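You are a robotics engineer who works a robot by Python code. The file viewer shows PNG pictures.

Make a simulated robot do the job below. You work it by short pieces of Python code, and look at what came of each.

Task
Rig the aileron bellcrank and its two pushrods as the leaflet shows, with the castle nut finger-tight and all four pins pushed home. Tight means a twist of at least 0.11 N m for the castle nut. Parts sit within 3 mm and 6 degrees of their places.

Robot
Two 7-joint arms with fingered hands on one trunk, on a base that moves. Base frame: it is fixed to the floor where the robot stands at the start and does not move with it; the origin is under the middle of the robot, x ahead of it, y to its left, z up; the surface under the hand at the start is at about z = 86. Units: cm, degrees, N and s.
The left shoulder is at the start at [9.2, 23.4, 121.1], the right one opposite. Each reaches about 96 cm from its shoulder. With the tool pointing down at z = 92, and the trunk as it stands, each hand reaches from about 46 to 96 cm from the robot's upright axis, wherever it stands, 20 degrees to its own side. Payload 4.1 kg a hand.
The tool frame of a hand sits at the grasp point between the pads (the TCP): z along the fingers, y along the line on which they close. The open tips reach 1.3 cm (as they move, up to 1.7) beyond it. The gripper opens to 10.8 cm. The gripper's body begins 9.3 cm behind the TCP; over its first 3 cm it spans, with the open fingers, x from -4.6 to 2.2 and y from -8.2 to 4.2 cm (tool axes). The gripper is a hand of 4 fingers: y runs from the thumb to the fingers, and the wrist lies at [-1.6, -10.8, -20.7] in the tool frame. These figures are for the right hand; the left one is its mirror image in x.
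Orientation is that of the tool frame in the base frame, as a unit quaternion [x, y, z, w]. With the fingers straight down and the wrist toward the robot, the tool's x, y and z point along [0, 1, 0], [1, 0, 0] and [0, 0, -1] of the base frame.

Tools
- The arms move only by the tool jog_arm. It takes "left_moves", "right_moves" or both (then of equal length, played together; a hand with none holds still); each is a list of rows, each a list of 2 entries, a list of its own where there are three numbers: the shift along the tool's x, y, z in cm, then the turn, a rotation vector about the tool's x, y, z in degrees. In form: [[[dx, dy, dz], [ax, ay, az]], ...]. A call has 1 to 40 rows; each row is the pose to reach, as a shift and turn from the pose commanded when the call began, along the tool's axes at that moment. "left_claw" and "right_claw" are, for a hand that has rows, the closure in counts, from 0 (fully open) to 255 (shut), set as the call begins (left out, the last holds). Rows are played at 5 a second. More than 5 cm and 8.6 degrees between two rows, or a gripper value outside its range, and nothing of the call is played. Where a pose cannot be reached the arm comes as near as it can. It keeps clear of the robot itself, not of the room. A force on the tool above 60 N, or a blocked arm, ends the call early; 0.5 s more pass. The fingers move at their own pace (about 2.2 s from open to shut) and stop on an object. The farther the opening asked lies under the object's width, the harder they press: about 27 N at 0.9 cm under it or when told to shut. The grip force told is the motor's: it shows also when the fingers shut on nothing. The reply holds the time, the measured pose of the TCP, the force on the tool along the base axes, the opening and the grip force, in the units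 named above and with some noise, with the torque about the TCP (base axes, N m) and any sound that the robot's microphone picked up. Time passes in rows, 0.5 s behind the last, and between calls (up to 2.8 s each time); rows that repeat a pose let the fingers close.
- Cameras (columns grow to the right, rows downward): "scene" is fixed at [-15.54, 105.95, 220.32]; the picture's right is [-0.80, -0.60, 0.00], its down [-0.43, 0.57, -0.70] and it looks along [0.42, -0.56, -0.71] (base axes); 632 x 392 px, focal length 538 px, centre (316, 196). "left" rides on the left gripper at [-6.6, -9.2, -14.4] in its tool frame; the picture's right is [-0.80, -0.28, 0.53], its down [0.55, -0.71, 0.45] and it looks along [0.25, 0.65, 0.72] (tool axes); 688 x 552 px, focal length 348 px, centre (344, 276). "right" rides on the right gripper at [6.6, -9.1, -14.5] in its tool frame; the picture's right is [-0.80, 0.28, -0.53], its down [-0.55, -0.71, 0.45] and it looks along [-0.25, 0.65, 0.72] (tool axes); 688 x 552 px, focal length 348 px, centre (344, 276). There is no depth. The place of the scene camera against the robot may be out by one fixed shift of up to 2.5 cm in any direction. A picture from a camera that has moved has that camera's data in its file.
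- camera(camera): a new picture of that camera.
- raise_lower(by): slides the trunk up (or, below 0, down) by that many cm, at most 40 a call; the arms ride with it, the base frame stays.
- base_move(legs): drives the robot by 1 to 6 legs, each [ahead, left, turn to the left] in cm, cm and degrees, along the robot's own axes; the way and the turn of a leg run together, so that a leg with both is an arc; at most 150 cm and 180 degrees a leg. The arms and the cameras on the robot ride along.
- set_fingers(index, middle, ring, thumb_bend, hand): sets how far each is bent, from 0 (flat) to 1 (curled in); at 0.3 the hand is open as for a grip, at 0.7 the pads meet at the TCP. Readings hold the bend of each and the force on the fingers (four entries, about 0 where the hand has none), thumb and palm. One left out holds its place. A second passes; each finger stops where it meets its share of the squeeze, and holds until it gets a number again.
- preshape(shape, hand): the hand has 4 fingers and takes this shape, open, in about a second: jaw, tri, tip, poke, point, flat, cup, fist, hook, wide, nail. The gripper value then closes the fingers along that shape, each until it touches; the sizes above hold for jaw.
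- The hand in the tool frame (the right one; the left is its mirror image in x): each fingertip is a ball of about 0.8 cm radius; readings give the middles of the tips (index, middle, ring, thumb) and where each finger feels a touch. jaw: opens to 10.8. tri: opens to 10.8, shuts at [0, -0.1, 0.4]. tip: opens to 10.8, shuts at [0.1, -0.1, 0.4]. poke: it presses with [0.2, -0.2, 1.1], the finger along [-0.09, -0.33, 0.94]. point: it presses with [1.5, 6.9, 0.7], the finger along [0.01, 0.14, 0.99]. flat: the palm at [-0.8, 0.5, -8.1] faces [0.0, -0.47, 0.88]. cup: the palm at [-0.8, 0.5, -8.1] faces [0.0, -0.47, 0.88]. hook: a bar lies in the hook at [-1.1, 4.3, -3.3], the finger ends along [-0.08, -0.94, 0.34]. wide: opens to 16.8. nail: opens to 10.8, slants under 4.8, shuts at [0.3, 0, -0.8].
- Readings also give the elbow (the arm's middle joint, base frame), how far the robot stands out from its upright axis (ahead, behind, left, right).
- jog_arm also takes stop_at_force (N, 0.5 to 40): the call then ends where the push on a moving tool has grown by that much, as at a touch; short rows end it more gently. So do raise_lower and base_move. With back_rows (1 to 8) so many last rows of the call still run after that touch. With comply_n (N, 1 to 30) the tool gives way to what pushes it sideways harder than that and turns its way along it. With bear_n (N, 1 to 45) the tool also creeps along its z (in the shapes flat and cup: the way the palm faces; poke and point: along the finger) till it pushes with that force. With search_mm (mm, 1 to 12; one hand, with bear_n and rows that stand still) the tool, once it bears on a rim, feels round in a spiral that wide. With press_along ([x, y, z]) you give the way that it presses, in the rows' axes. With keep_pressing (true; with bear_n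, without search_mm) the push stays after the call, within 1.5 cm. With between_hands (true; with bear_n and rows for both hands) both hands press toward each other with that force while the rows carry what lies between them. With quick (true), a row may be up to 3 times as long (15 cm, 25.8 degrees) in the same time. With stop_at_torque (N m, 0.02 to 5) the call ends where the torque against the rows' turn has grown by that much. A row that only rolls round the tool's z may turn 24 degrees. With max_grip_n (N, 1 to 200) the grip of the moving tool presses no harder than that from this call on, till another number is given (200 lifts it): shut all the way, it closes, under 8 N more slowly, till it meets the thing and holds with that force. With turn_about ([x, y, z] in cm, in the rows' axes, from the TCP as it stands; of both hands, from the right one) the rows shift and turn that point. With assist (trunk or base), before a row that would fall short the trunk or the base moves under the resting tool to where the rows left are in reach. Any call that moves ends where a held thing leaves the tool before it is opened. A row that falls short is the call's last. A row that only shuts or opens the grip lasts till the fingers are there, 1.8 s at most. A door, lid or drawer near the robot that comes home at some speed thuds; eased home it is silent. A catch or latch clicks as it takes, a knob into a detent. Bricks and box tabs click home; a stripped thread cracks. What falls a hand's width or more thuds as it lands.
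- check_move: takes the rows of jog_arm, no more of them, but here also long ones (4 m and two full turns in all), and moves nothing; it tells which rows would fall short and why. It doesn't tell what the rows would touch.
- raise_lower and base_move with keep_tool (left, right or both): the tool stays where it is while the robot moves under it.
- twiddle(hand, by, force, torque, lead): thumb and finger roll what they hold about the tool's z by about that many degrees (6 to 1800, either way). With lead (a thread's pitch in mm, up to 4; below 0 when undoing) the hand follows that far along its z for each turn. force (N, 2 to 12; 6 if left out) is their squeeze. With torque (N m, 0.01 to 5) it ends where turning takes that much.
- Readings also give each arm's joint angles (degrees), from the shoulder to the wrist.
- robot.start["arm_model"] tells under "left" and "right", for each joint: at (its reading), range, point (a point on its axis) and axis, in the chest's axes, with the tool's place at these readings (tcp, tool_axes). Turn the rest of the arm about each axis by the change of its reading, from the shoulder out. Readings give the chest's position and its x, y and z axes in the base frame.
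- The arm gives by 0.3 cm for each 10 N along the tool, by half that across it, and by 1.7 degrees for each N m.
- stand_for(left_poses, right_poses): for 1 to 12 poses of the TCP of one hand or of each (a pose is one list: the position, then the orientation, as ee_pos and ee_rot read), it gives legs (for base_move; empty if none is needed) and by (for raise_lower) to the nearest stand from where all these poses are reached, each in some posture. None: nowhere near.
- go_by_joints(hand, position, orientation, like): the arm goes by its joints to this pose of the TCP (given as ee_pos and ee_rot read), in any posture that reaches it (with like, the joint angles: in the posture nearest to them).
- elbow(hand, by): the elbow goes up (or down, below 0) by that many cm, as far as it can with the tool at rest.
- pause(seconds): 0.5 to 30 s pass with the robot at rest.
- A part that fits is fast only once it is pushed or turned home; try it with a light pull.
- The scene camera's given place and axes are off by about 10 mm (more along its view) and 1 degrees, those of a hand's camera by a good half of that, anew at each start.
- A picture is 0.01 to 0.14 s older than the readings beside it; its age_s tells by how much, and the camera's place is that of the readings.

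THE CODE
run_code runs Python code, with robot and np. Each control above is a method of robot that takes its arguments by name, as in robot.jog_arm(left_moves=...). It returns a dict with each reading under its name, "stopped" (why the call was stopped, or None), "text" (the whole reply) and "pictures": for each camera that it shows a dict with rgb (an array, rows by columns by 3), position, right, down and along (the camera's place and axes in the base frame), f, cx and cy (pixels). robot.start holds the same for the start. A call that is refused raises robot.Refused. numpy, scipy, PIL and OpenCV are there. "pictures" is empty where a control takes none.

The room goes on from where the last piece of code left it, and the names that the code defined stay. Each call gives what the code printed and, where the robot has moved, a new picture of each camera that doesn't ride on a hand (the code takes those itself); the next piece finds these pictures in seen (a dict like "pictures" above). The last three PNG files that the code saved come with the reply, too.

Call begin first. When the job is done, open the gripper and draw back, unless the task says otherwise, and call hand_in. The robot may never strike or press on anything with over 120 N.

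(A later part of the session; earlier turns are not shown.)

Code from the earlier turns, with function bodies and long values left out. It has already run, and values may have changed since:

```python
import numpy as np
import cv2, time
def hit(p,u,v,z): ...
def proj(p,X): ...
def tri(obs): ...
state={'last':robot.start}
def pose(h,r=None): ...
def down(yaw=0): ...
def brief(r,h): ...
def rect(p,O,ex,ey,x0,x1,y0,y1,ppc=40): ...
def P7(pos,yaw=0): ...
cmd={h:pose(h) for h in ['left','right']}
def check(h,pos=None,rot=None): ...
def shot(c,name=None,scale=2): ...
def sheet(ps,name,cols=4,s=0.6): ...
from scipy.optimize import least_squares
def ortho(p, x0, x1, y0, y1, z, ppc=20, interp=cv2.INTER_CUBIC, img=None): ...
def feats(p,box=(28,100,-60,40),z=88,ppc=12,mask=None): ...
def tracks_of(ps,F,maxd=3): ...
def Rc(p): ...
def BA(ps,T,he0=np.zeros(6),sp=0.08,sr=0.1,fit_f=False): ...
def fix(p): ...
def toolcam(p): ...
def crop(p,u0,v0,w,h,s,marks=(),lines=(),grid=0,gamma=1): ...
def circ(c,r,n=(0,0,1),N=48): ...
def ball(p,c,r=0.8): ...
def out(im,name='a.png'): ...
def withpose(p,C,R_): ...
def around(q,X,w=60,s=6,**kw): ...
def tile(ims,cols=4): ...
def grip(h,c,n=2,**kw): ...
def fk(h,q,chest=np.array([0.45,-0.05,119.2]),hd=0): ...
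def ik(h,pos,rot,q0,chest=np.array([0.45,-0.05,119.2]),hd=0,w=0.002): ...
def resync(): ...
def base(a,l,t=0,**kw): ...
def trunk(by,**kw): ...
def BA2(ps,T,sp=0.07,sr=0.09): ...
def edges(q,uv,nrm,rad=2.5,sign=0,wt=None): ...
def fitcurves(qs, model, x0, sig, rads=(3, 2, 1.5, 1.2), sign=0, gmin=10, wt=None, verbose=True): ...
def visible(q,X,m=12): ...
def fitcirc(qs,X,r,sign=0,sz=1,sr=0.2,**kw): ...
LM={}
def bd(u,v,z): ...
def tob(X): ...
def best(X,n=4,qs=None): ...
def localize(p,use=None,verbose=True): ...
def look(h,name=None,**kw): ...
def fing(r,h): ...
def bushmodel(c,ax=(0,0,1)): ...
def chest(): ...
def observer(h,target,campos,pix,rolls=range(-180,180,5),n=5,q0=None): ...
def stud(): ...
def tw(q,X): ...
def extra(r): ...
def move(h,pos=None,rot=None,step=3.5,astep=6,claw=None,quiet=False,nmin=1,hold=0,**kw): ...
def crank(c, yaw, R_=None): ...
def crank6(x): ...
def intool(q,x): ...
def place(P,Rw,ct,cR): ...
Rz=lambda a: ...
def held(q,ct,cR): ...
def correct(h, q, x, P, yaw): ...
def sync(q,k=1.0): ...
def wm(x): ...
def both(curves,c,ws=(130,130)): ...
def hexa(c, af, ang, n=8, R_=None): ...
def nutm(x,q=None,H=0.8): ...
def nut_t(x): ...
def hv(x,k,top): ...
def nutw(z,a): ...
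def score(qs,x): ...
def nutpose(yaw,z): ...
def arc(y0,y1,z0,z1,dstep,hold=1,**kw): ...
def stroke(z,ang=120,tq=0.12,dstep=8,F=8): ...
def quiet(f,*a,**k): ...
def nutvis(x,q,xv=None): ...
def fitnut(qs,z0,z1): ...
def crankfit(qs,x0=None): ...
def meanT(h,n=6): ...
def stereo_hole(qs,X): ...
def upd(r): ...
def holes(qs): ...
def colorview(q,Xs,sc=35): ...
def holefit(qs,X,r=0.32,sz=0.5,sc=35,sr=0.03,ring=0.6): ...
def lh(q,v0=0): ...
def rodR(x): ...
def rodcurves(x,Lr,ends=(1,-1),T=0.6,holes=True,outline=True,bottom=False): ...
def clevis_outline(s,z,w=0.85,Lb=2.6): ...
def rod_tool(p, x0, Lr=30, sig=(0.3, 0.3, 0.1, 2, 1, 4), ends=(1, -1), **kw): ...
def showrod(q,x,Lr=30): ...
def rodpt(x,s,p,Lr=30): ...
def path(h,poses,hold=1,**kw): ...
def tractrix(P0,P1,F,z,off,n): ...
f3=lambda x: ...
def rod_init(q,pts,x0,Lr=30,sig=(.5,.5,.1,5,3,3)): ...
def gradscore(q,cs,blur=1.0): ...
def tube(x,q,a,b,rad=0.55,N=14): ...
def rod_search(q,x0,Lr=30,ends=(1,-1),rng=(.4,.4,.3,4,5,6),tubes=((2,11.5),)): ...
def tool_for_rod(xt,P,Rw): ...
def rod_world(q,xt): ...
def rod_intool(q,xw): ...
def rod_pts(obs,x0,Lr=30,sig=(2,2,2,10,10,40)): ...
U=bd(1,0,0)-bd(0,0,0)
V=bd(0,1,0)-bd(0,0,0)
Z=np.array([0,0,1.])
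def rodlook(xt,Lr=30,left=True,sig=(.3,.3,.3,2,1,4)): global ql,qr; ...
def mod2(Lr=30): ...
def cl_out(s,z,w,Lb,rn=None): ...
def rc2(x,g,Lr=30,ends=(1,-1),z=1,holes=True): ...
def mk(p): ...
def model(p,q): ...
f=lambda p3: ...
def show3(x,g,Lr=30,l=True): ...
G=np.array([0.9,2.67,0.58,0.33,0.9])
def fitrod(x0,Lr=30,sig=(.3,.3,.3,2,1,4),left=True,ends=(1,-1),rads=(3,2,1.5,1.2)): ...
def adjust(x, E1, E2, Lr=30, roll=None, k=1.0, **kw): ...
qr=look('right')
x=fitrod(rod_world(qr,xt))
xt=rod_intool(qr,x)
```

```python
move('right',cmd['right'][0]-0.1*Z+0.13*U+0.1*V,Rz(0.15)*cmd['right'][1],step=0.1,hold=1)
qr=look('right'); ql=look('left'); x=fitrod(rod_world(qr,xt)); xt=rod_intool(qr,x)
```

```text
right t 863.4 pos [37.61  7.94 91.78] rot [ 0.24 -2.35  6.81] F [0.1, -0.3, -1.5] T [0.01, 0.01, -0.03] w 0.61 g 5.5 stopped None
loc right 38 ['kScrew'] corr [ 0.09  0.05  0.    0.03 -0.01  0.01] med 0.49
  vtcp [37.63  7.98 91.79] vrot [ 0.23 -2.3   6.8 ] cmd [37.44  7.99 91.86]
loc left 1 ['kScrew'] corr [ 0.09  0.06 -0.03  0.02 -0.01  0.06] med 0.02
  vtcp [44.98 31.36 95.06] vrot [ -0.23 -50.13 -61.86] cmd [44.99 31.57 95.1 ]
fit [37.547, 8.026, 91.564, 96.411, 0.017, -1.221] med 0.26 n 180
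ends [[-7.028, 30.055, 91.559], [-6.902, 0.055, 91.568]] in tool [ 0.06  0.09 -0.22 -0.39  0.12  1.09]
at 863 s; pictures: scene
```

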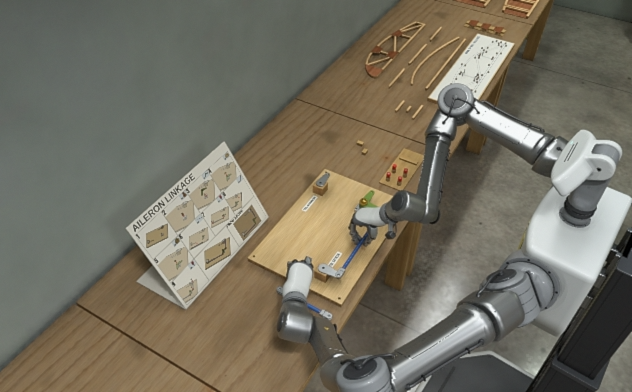

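```python
r=grip('right',190,5); fing(r,'right')
qr=look('right'); ql=look('left'); x=fitrod(x); xlong=x.copy()
move('right',cmd['right'][0]+6*Z,step=1.0)
qr=look('right','r.png'); x=fitrod(x)
out(tile(show3(x,G),2))
```

```text
w 2.52 g 0.1 ff [0.1, 0.0, 0.0, 0.0, 0.0, 0.0] tips [[1.05, 2.22, 0.55], [-0.82, 2.22, 0.56], [-2.75, -0.63, -5.88], [-0.04, -2.24, 0.31]]
loc right 38 ['kScrew'] corr [ 0.08  0.06  0.01  0.02 -0.03 -0.04] med 0.35
  vtcp [37.62  7.98 91.83] vrot [ 0.21 -2.33  6.73] cmd [37.44  7.99 91.86]
loc left 1 ['kScrew'] corr [ 0.09  0.06 -0.03  0.02 -0.01  0.06] med 0.02
  vtcp [44.97 31.36 95.06] vrot [ -0.22 -50.13 -61.86] cmd [44.99 31.57 95.1 ]
fit [37.481, 8.014, 91.533, 97.098, -0.098, -0.801] med 0.3 n 179
ends [[-7.275, 30.048, 91.559], [-6.789, 0.052, 91.508]] in tool [ 0.05  0.14 -0.29  0.36 -0.04  1.53]
right t 867.5 pos [37.53  8.02 97.85] rot [ 0.24 -2.35  6.73] F [0.5, 0.0, -0.2] T [-0.02, 0.03, -0.01] w 2.52 g 0.0 stopped None
loc right 45 ['kScrew'] corr [ 0.01  0.04 -0.02 -0.02 -0.03  0.05] med 0.27
  vtcp [37.57  7.94 97.88] vrot [ 0.24 -2.33  6.75] cmd [37.44  7.99 97.86]
fit [37.488, 8.009, 91.525, 97.137, -0.103, -0.641] med 0.25 n 177
ends [[-7.279, 30.042, 91.552], [-6.772, 0.046, 91.498]] in tool [ 0.06  0.33 -6.35  0.39 -0.02  1.7 ]
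at 867 s; pictures: scene, r.png, a.png
```

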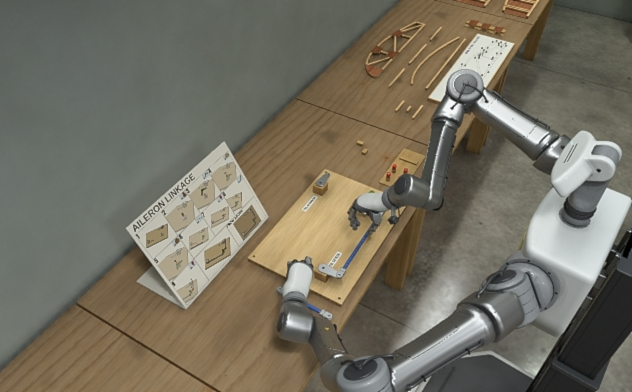

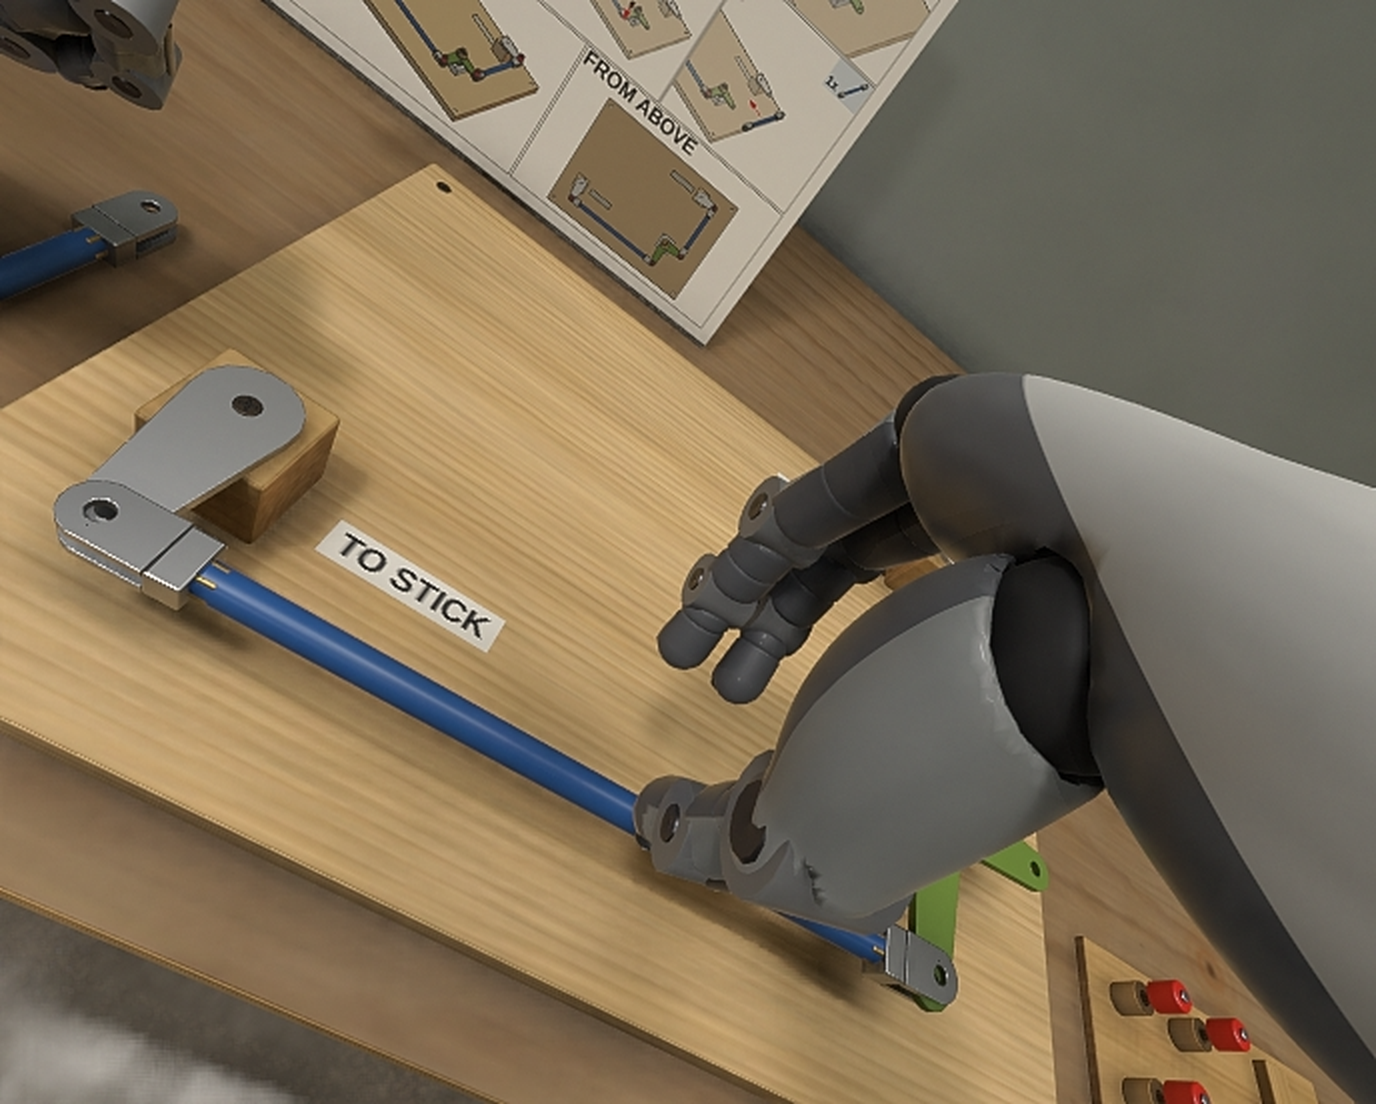

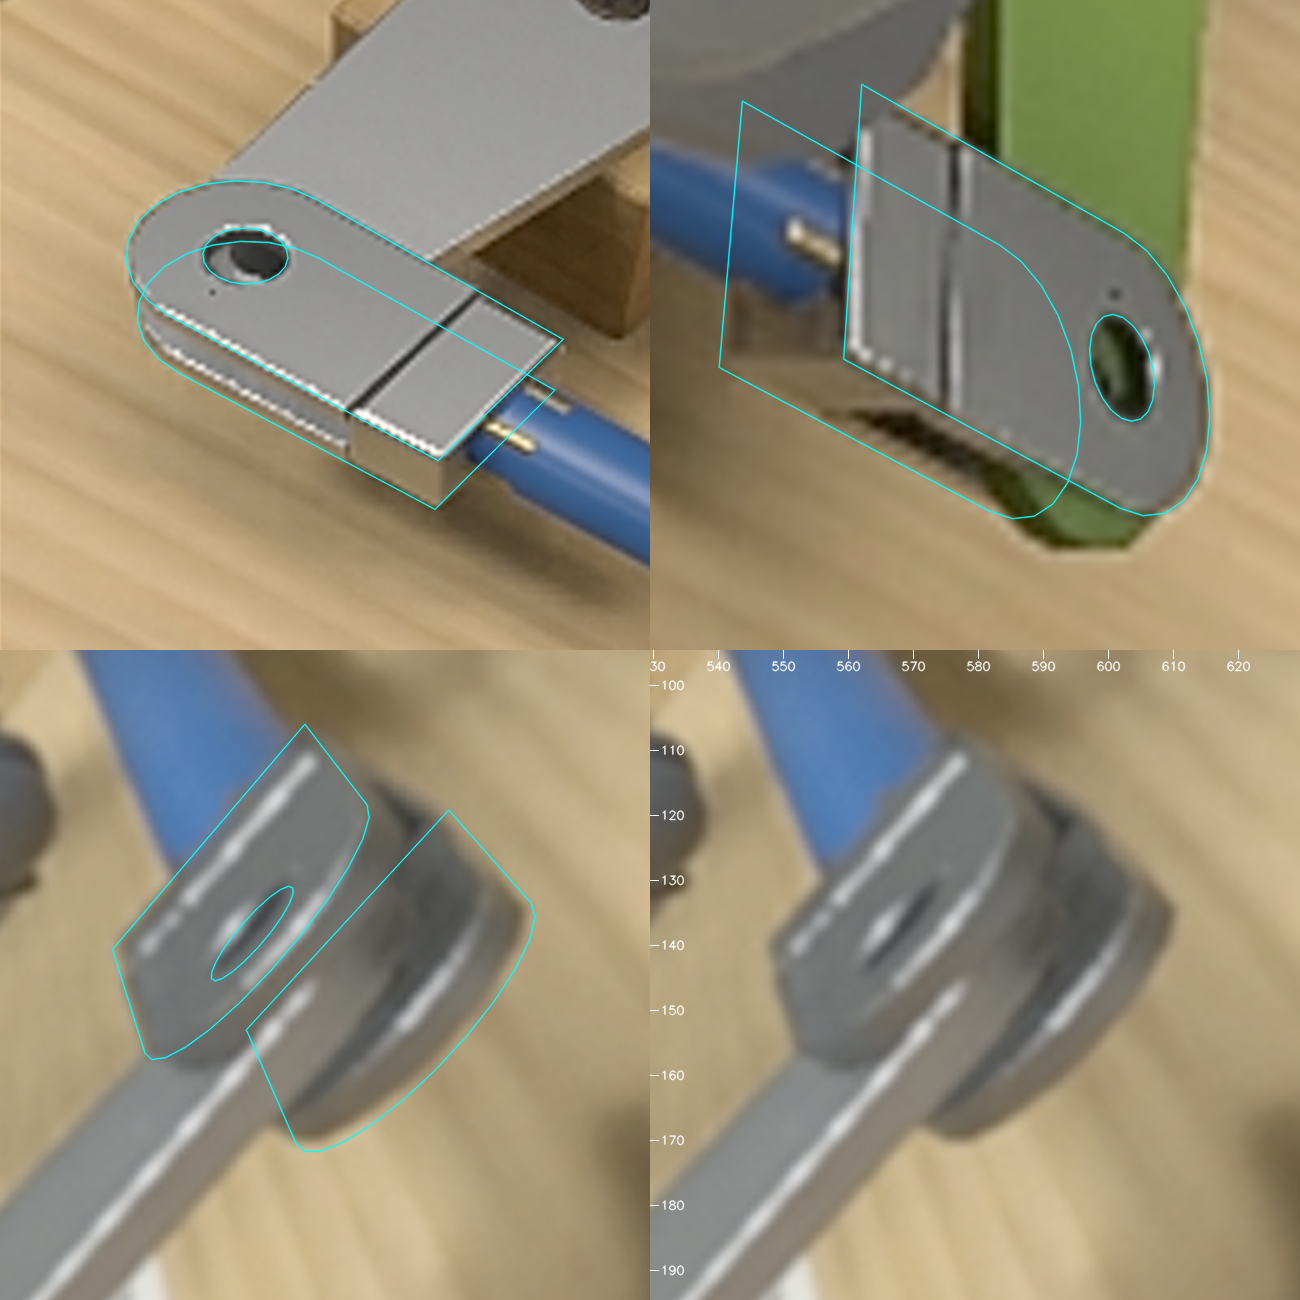

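```python
xlong=x.copy()
move('right',cmd['right'][0]+3*Z)
P4=LM['pin4'][:3].copy()
move('right',np.r_[P4[:2],99],down(51),step=3.5,astep=6)
move('right',np.r_[P4[:2],93.0],down(51),step=2,hold=1)
qr=look('right','r.png')
out(tile([around(qr,LM[k][:3]-[0,0,1.2],90,7,gamma=0.8) for k in ('pin4','pin1','pin3','pin2')],2))
```

```text
right t 868.1 pos [ 37.41   7.88 100.93] rot [ 0.24 -2.35  6.81] F [0.1, 0.3, -0.6] T [0.01, -0.01, 0.05] w 2.52 g 0.2 stopped None
right t 871.2 pos [ 43.51 -25.92  99.06] rot [ 0.33 -0.17 50.99] F [0.0, 0.3, 0.4] T [0.0, -0.04, 0.02] w 2.52 g 0.1 stopped None
right t 872.2 pos [ 43.57 -26.07  92.79] rot [ 0.33  0.17 50.99] F [0.3, -0.1, 0.4] T [-0.02, -0.01, 0.0] w 2.52 g 0.0 stopped None
loc right 48 ['s2', 'aScrew', 'bNR'] corr [ 0.05 -0.02 -0.03  0.03  0.08  0.  ] med 0.67
  vtcp [ 43.58 -26.02  92.85] vrot [ 0.3   0.12 51.06] cmd [ 43.51 -26.08  93.  ]
at 872 s; pictures: scene, r.png, a.png
```

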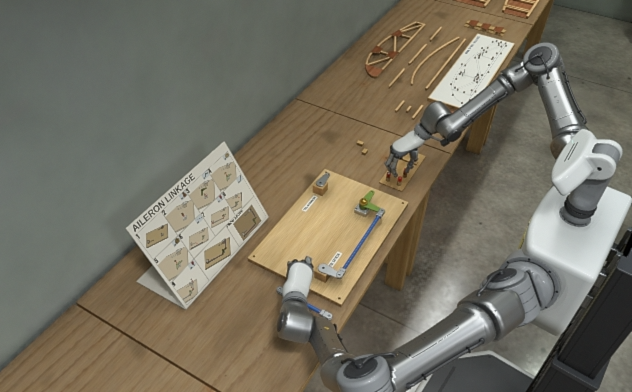

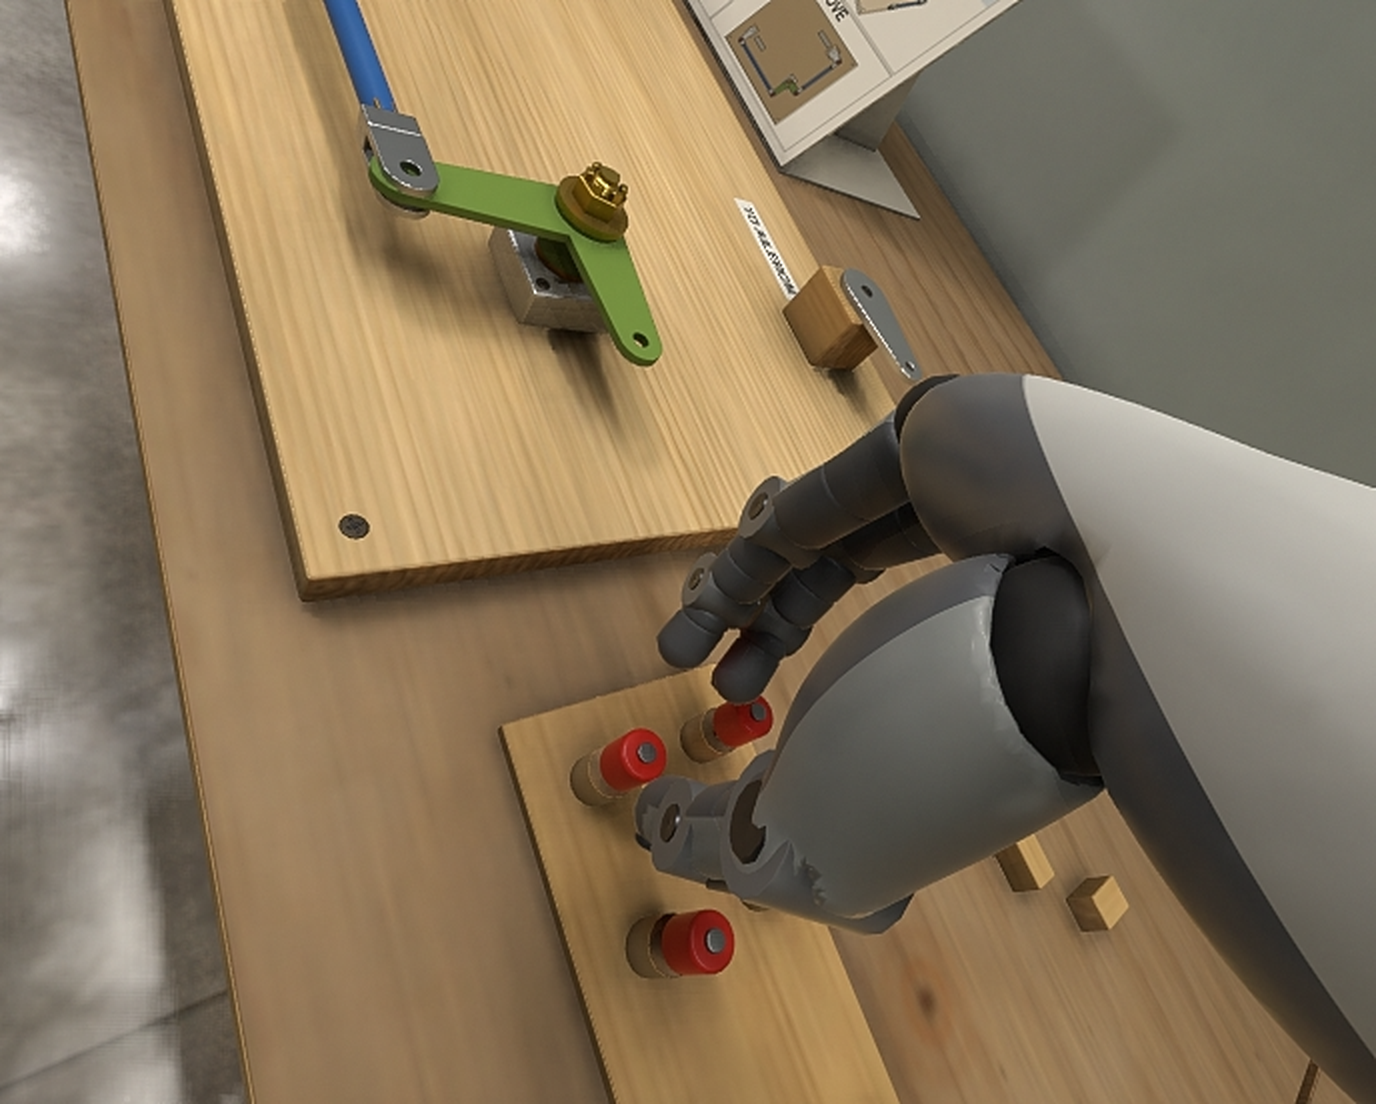

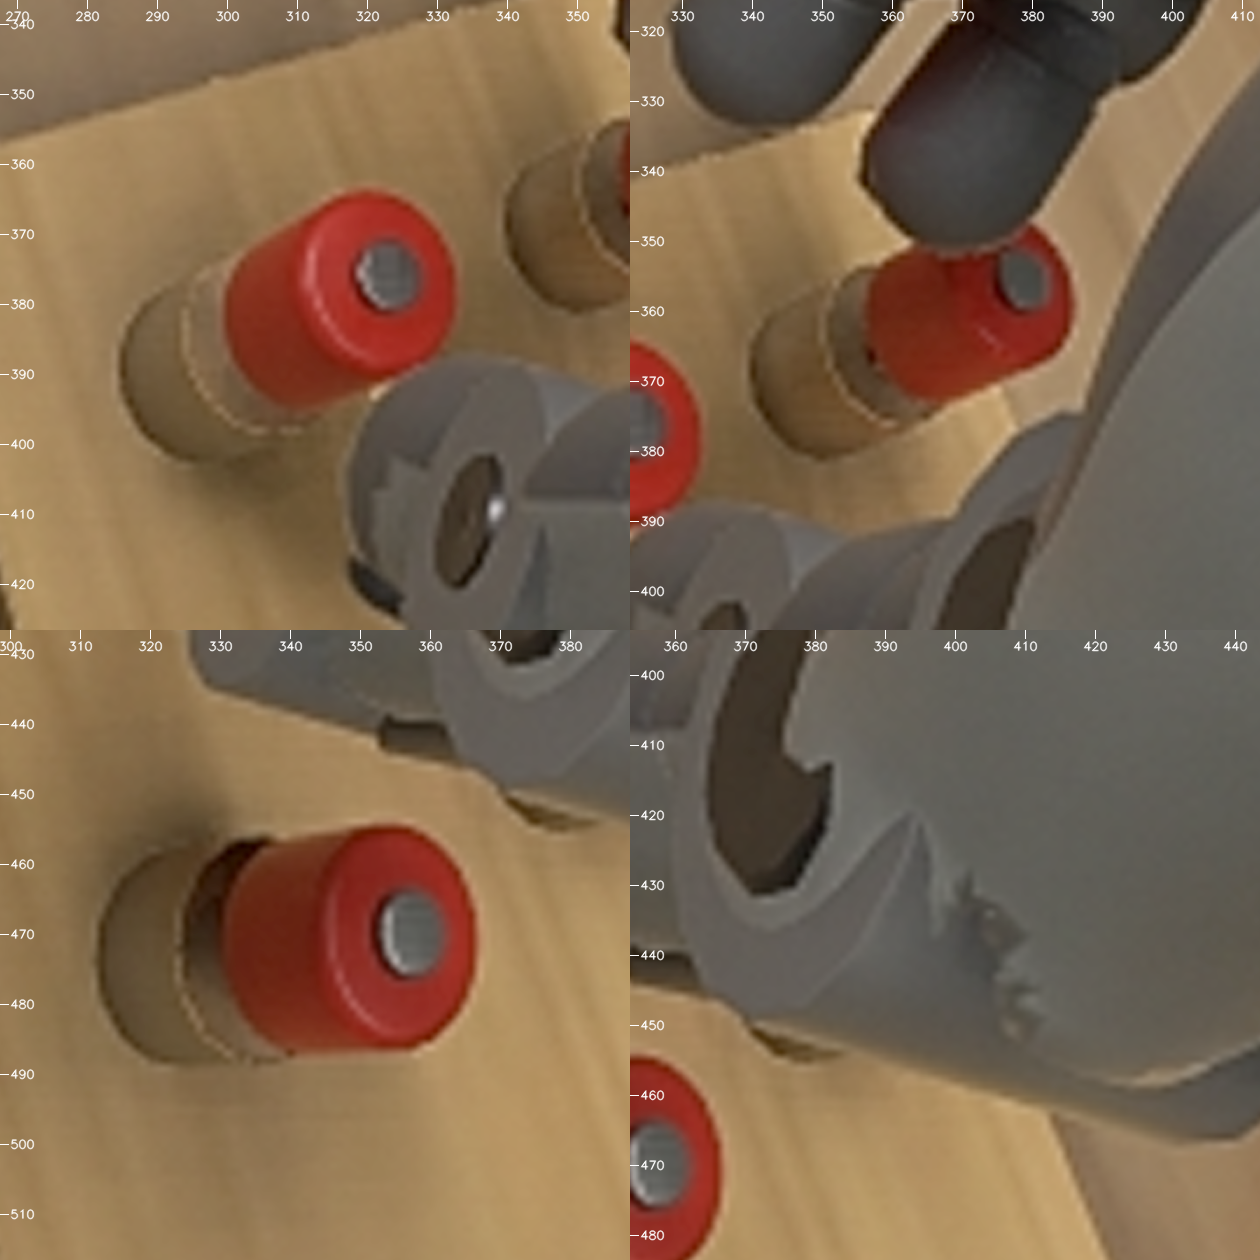

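```python
def cylsil(q,A,ax,h,r,bev=0.0,N=40):
    # silhouette (image convex hull) of a bevelled cylinder from A along ax
    ax=ax/np.linalg.norm(ax); e1=np.cross(ax,[1,0,0.01]); e1/=np.linalg.norm(e1); e2=np.cross(ax,e1); a=np.linspace(0,2*np.pi,N,endpoint=False)
    c=np.outer(np.cos(a),e1)+np.outer(np.sin(a),e2)
    P=np.vstack([A+ax*z+c*rr for z,rr in ((0,r-bev),(bev,r),(h-bev,r),(h,r-bev))])
    u=proj(q,P); i=cv2.convexHull(u.astype(np.float32),returnPoints=False)[:,0]; return P[np.r_[i,i[0]]]
def redness(q):
    im=q['rgb'].astype(float); return (im[...,0]-1.0*im[...,1]*1.9)/(im.sum(2)+30)
def redcontour(q,X,w=30):
    u,v=np.round(proj(q,X)).astype(int); s=4
    im=cv2.resize(q['rgb'][max(v-w,0):v+w,max(u-w,0):u+w].astype(np.float32),None,fx=s,fy=s,interpolation=cv2.INTER_CUBIC)
    m=((im[...,0]>1.95*im[...,1])&(im[...,0]>35)).astype(np.uint8)
    n,lab,st,ce=cv2.connectedComponentsWithStats(m)
    k=1+np.argmax(st[1:,4]/(1+(np.linalg.norm(ce[1:]-w*s,axis=1)/s/12)**4))
    c=max(cv2.findContours((lab==k).astype(np.uint8),cv2.RETR_EXTERNAL,cv2.CHAIN_APPROX_NONE)[0],key=len)[:,0]
    return (c[::4]+0.5)/s-0.5+[max(u-w,0),max(v-w,0)]
def sdist(poly,pts): 
    poly=poly.astype(np.float32); return np.array([cv2.pointPolygonTest(poly,(float(a),float(b)),True) for a,b in pts])
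cs={k:redcontour(qr,LM[k][:3]-[0,0,.9]) for k in ('pin3','pin4')}
def res(p): return np.concatenate([sdist(proj(qr,cylsil(qr,np.r_[LM[k][:2],p[0]],Z,p[1]-p[0],p[2],p[3])),c) for k,c in cs.items()])
s=least_squares(res,[88.5,90,.8,.1],diff_step=None,x_scale=0.1,loss='soft_l1',jac='3-point') if 0 else None
from scipy.optimize import minimize
s=minimize(lambda p:np.sqrt(0.1+res(p)**2).mean(),[88.5,90,.8,.1],method='Nelder-Mead',options=dict(initial_simplex=np.array([88.5,90,.8,.1])+np.vstack([np.zeros(4),np.eye(4)*.1]))); print(s.x,s.fun)
p=s.x
out(tile([around(qr,LM[k][:3]-[0,0,1.2],70,9,gamma=0.8,lines=[proj(qr,cylsil(qr,np.r_[LM[k][:2],p[0]],Z,p[1]-p[0],p[2],p[3])),proj(qr,circ(np.r_[LM[k][:2],87.8],.85)),proj(qr,circ(np.r_[LM[k][:2],86.7],.85)),proj(qr,circ(LM[k][:3],.26))]) for k in ('pin4','pin3')],2))
```

```text
[88.56 90.05  0.72  0.02] 1.037644201873652
at 872 s; pictures: a.png
```

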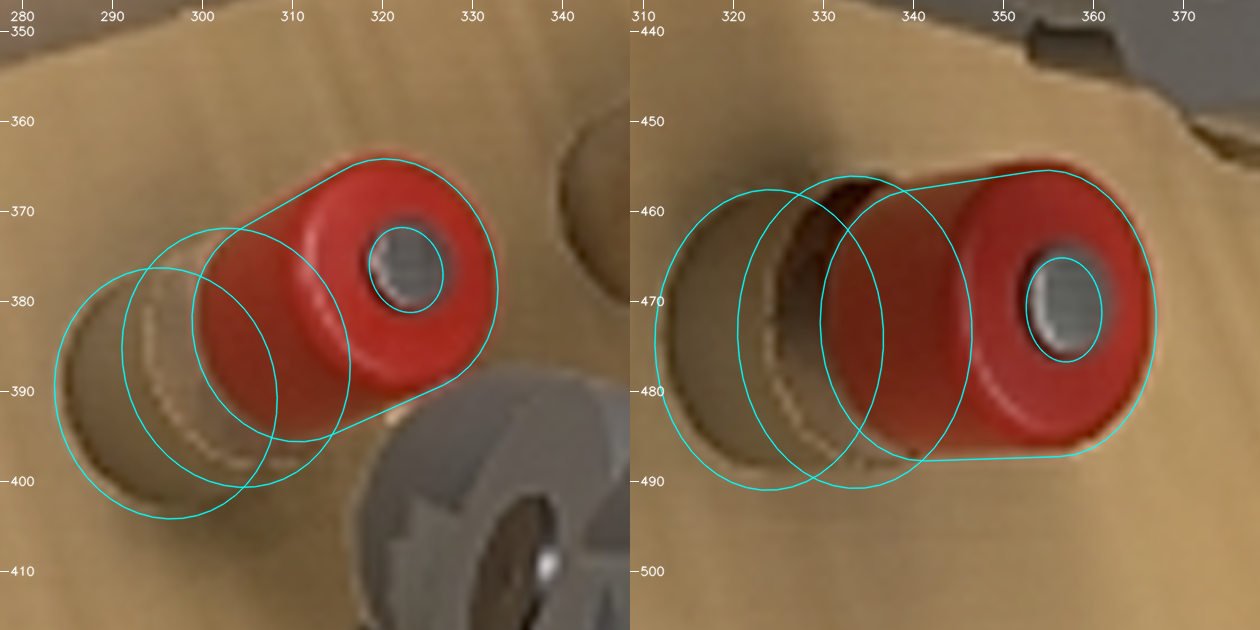

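```python
def goto_v(h,p,R_,n=1,tol=0.06,**kw):
    # move, look, and correct once by what the camera measures
    move(h,p,R_,hold=1,**kw); q=look(h)
    for i in range(n):
        e=p-q['vtcp']
        if np.linalg.norm(e)<tol: break
        move(h,cmd[h][0]+e,hold=1); q=look(h)
    return q
R_=down(51); pg=np.r_[P4[:2],89.9]-R_.apply([0.03,0.15,0])
qr=goto_v('right',pg,R_,step=1.0)
r=grip('right',255,8,max_grip_n=7); fing(r,'right'); print(r.get('right_touch')); brief(r,'right')
q1=look('right')
r=move('right',cmd['right'][0]+3.0*Z,step=0.4,hold=1); fing(r,'right'); print(r.get('right_touch'))
qr=look('right')
out(tile([around(q,q['vtcp']-[0,0,1],110,6,gamma=0.7) for q in (q1,qr)],2))
```

```text
right t 873.5 pos [ 43.5  -26.17  89.75] rot [ 0.25  0.08 50.99] F [0.5, 0.3, -0.4] T [0.03, 0.01, 0.0] w 2.52 g 0.1 stopped None
loc right 35 ['aScrew', 'bNR'] corr [ 0.08  0.02  0.01 -0.03  0.03  0.07] med 0.7
  vtcp [ 43.55 -26.14  89.81] vrot [ 0.31 -0.03 50.98] cmd [ 43.44 -26.21  89.9 ]
right t 874.0 pos [ 43.34 -26.17  89.91] rot [ 0.42 -0.08 50.99] F [-0.5, 0.0, 0.5] T [-0.01, 0.01, 0.02] w 2.52 g 0.1 stopped None
loc right 37 ['s2', 'aScrew', 'bNR'] corr [-0.05  0.09 -0.06 -0.01  0.05  0.01] med 0.43
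  vtcp [ 43.49 -26.19  89.99] vrot [ 0.28 -0.11 51.  ] cmd [ 43.33 -26.28  89.99]
  w 0.54 g 7.1 ff [3.3, 3.9, 0.0, 0.0, 5.8, 0.1] tips [[0.97, 0.78, 0.49], [-0.97, 1.12, 0.49], [-2.61, -0.45, -7.05], [-0.02, -1.11, 0.26]]
[[0.52, 0.5, 0.5], [-0.62, 0.68, 0.42], None, [-0.06, -0.56, 0.32]]
right t 876.9 pos [ 43.33 -26.15  89.9 ] rot [ 0.42 -0.08 50.99] F [-0.6, 0.3, 0.7] T [0.02, 0.0, 0.0] w 0.54 g 7.1 stopped None
loc right 35 ['s2', 'aScrew', 'bNR'] corr [-0.05  0.07 -0.04  0.    0.08  0.03] med 0.65
  vtcp [ 43.47 -26.18  89.99] vrot [ 0.33 -0.06 51.02] cmd [ 43.33 -26.28  89.99]
right t 879.2 pos [ 43.45 -26.21  92.95] rot [ 0.42 -0.08 50.99] F [-0.5, -0.5, -0.6] T [0.0, 0.01, 0.01] w 0.57 g 7.8 stopped None
  w 0.57 g 7.8 ff [3.2, 4.1, 0.0, 0.0, 5.8, 0.0] tips [[0.97, 0.78, 0.49], [-0.97, 1.12, 0.49], [-2.61, -0.45, -7.05], [0.18, -1.18, 0.31]]
[[0.53, 0.59, 0.56], [-0.67, 0.67, 0.4], None, [0.0, -0.52, 0.25]]
loc right 46 ['s2', 'aScrew', 'bNR'] corr [-0.08 -0.01  0.04  0.01  0.    0.01] med 0.43
  vtcp [ 43.48 -26.14  92.94] vrot [ 0.32 -0.13 50.97] cmd [ 43.33 -26.28  92.99]
at 879 s; pictures: scene, a.png
```

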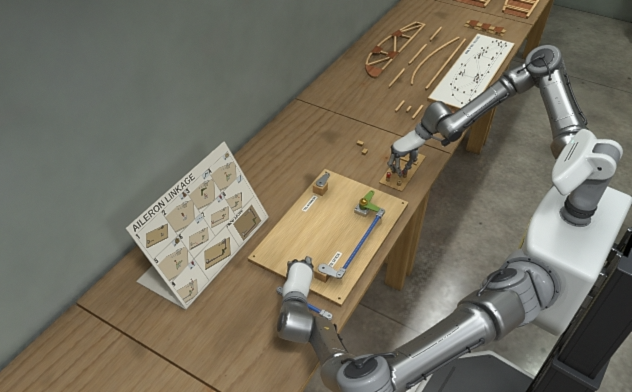

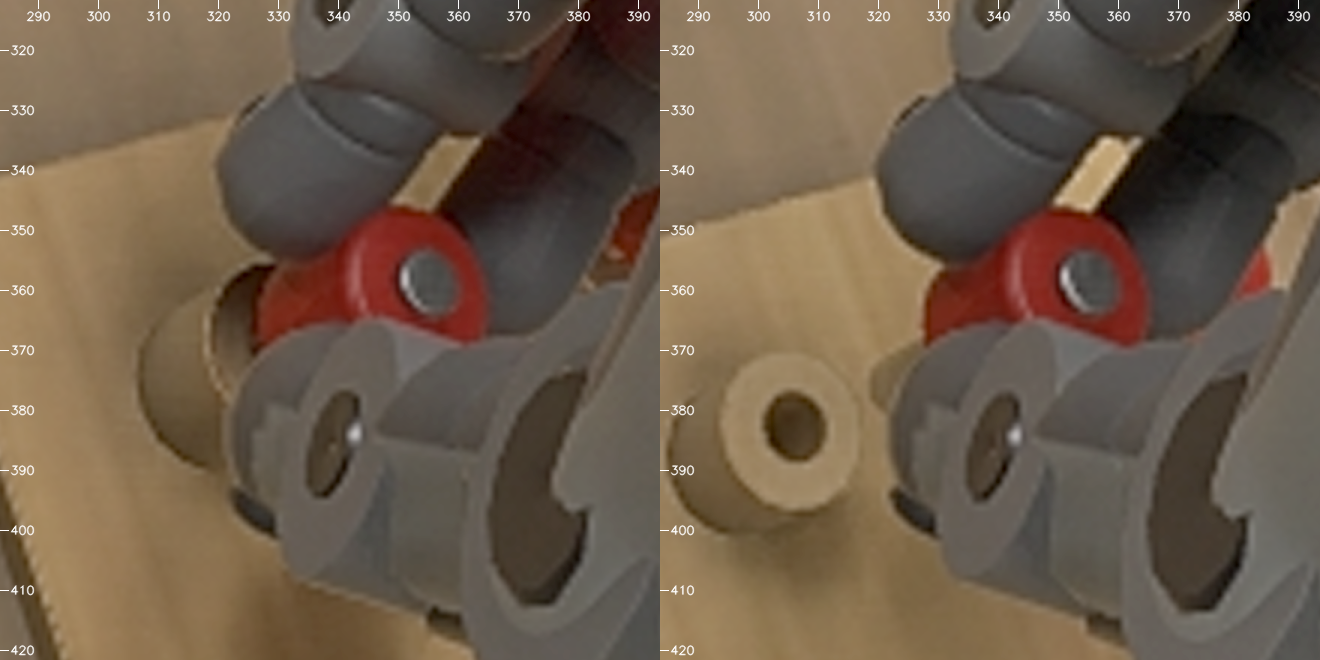

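```python
move('right',np.r_[cmd['right'][0][:2],100],step=2.5)
KH=bd(-7,30,92.17)
R_=down(45)
print(check('right',np.r_[KH[:2],100],R_))
```

```text
right t 880.5 pos [ 43.4  -26.19  99.96] rot [ 0.42 -0.08 50.99] F [0.1, -0.8, 0.5] T [-0.01, 0.0, 0.0] w 0.59 g 5.9 stopped None
True
at 880 s; pictures: scene
```

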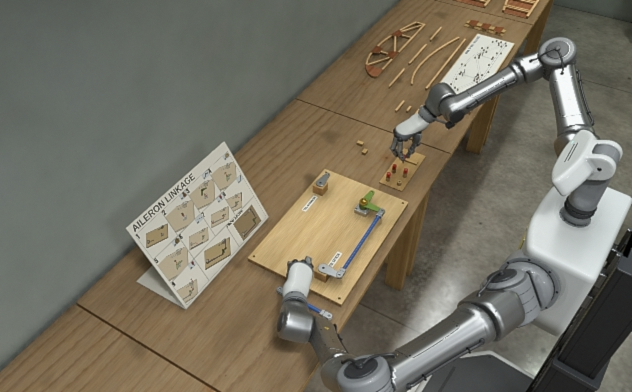

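```python
off=R_.apply([0.1,0.1,0])
move('right',np.r_[bd(-7.2,24,0)[:2],100],R_,step=2.5)
r=move('right',np.r_[(bd(-7.2,30,0)-off)[:2],96.3],R_,step=1.2,hold=1); fing(r,'right')
qr=look('right','r.png'); ql=look('left','l.png')
out(tile([around(qr,qr['vtcp']-[0,0,2],110,6,gamma=0.7),around(ql,qr['vtcp']-[0,0,2.6],165,4,gamma=0.7)],2))
```

```text
right t 885.3 pos [36.56 17.01 99.95] rot [ 0.08 -0.25 44.82] F [0.3, 0.6, -1.1] T [-0.01, 0.0, 0.0] w 0.58 g 7.1 stopped None
right t 887.2 pos [35.95 22.93 96.38] rot [ 0.17 -0.17 44.82] F [0.7, 0.2, -0.5] T [0.02, 0.0, 0.04] w 0.66 g 6.5 stopped None
  w 0.66 g 6.5 ff [3.4, 4.7, 0.0, 0.0, 5.2, 0.1] tips [[0.99, 0.7, 0.55], [-0.96, 1.08, 0.42], [-2.64, -0.48, -7.1], [-0.02, -1.22, 0.28]]
loc right 19 ['bNL'] corr [ 0.07 -0.04  0.01  0.02 -0.04  0.04] med 0.39
  vtcp [35.96 22.84 96.29] vrot [ 0.16 -0.13 45.01] cmd [35.71 22.72 96.3 ]
loc left 1 ['kScrew'] corr [ 0.09  0.06 -0.03  0.02 -0.01  0.06] med 0.02
  vtcp [44.98 31.34 95.07] vrot [ -0.21 -50.12 -61.87] cmd [44.99 31.57 95.1 ]
at 887 s; pictures: scene, r.png, l.png, a.png
```

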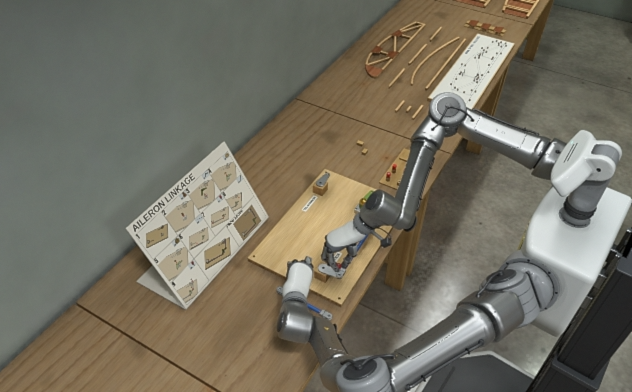

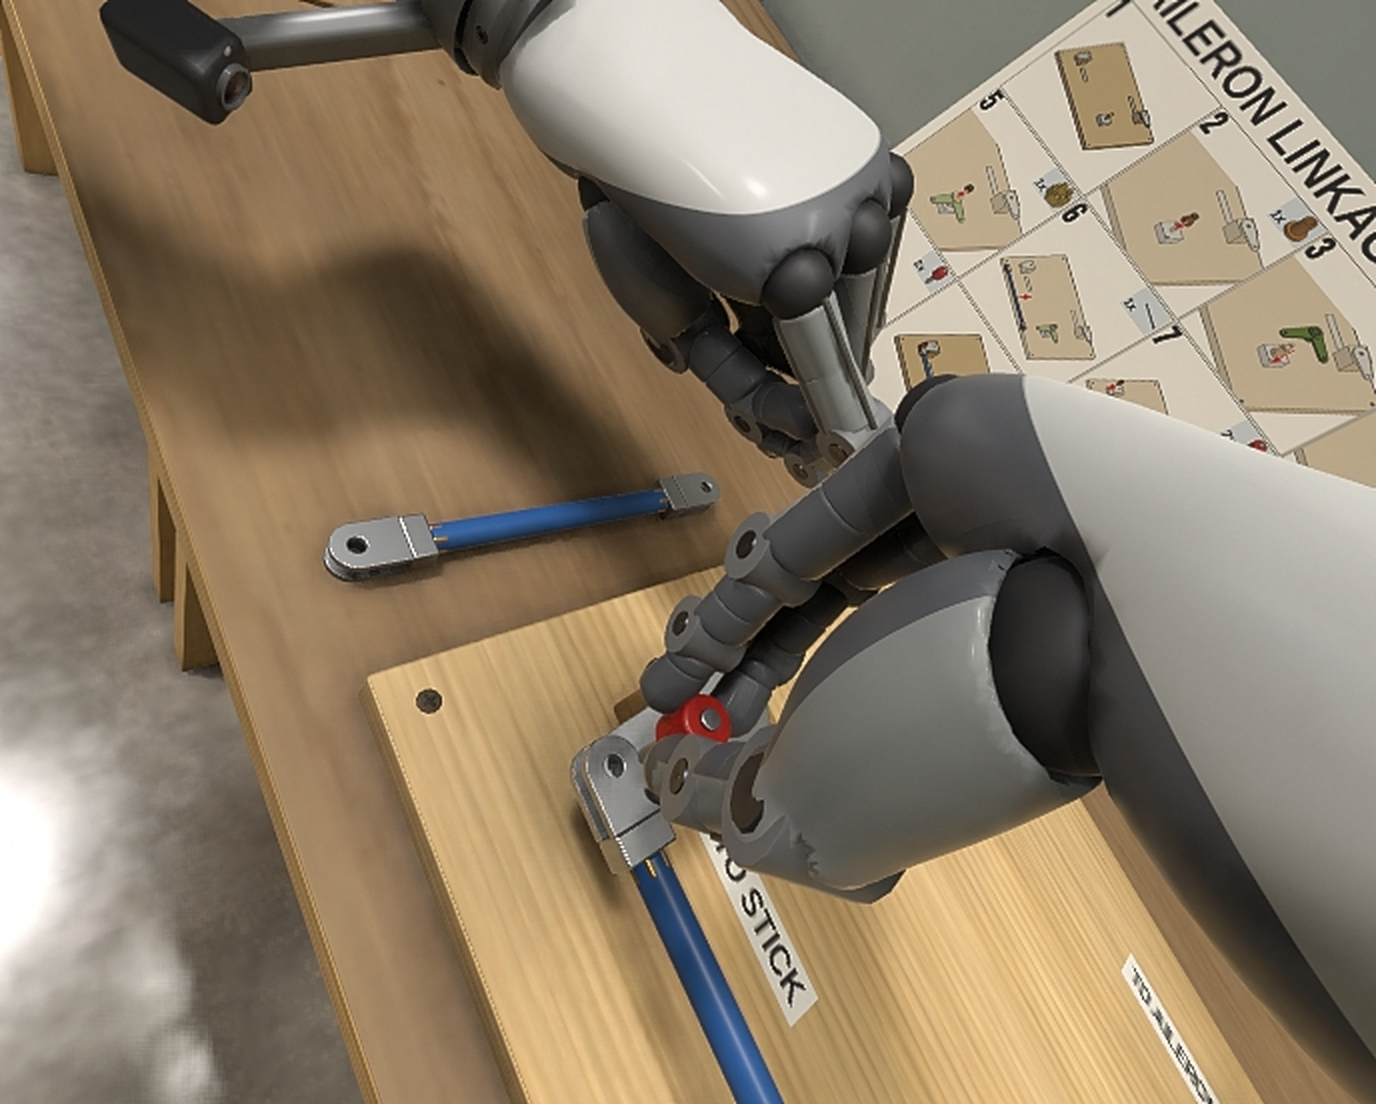

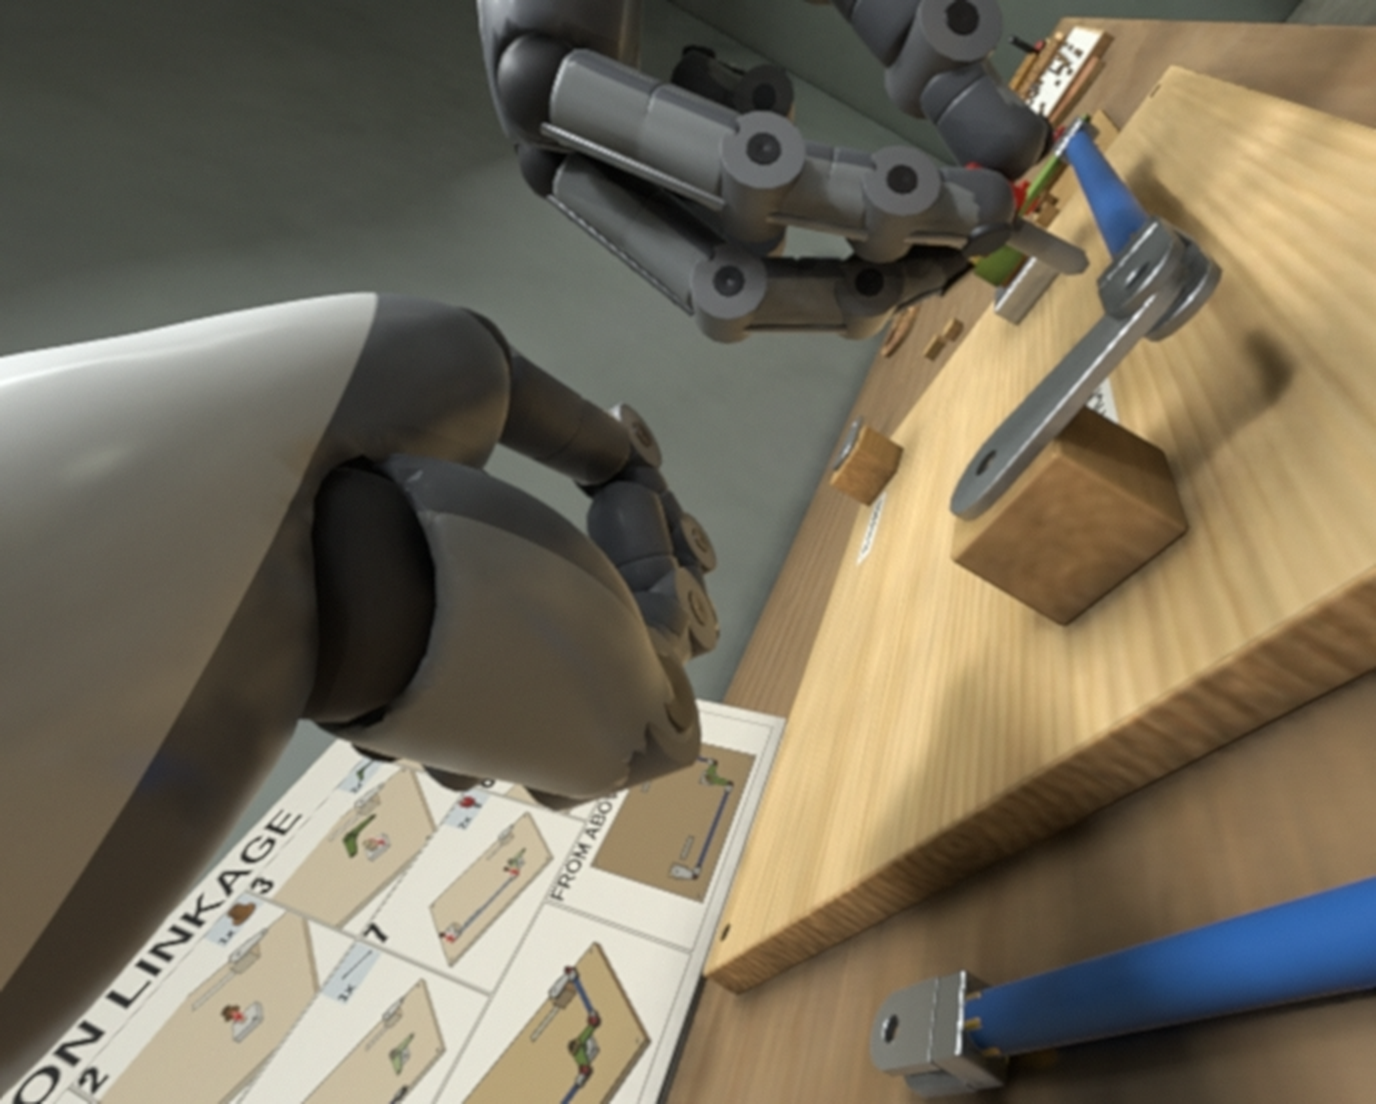

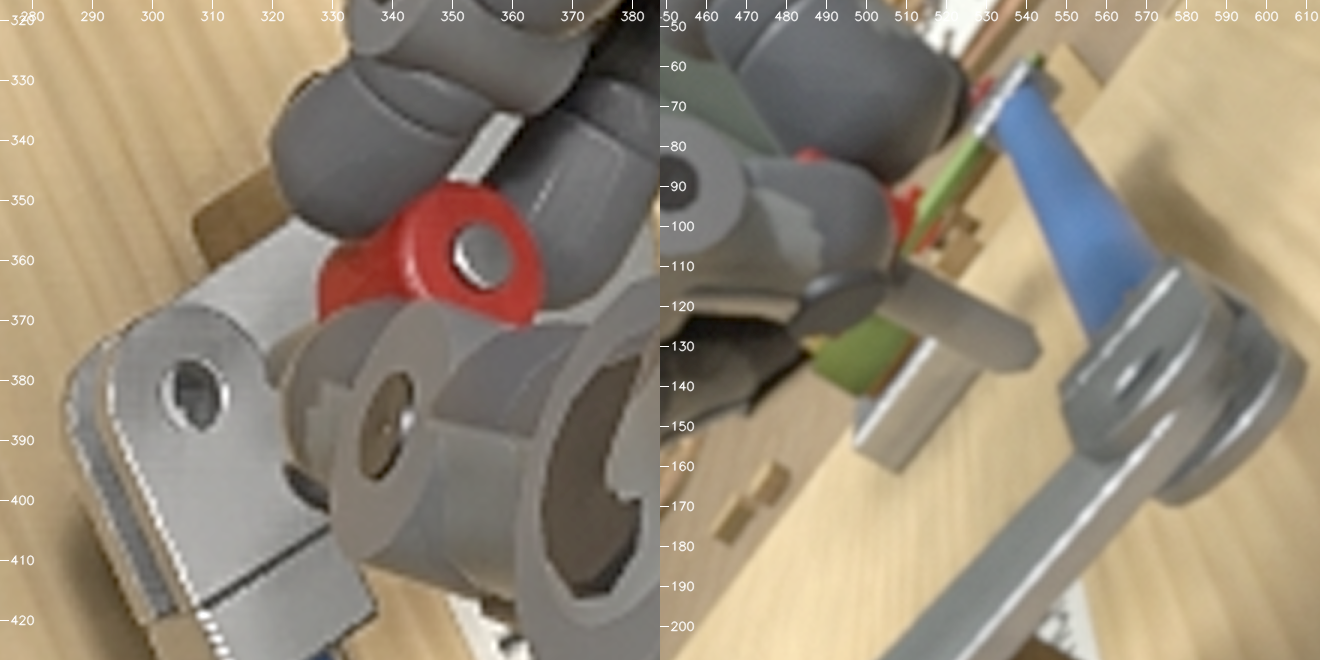

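```python
def pinsil(q,tip,ax,L=1.85):
    ax=ax/np.linalg.norm(ax); e1=np.cross(ax,[1,0,0.01]); e1/=np.linalg.norm(e1); e2=np.cross(ax,e1); a=np.linspace(0,2*np.pi,32,endpoint=False)
    c=np.outer(np.cos(a),e1)+np.outer(np.sin(a),e2)
    P=np.vstack([tip+ax*z+c*rr for z,rr in ((0,.14),(.28,.3),(L,.3))])
    u=proj(q,P); i=cv2.convexHull(u.astype(np.float32),returnPoints=False)[:,0]; return P[np.r_[i,i[0]]]
def pinlines(q,tip,ax,L=1.85):
    ax=ax/np.linalg.norm(ax)
    return [proj(q,pinsil(q,tip,ax,L)),proj(q,cylsil(q,tip+ax*L,ax,1.45,.75,.08)),proj(q,circ(tip+ax*(L+1.6),.26))]
tip,e=tri([(ql,541.3,133.6),(qr,321.5,378)]); print(tob(tip),e)
print('hole',tob(hit(qr,307,382.5,92.16)),tob(hit(ql,568,137,92.16)),tri([(qr,307,382.5),(ql,568,137)]))
btn=hit(qr,355.2,359,tip[2]+3.45); print('button',tob(btn))
ax=btn-tip
out(tile([around(qr,qr['vtcp']-[0,0,2],80,8,gamma=0.7,lines=pinlines(qr,tip,ax)),around(ql,qr['vtcp']-[0,0,2.9],110,6,gamma=0.7,lines=pinlines(ql,tip,ax)+[proj(ql,circ(hit(qr,307,382.5,92.16),.33))])],2))
```

```text
[-6.88 29.86 93.15] [[-0.5, 0.2], [-0.3, 0.2]]
hole [-7.25 30.01 92.16] [-7.29 29.89 92.16] (array([35.61, 22.86, 92.2 ]), [[-0.3, 0.1], [-0.5, 0.2]])
button [-6.8  29.95 96.6 ]
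at 887 s; pictures: a.png
```

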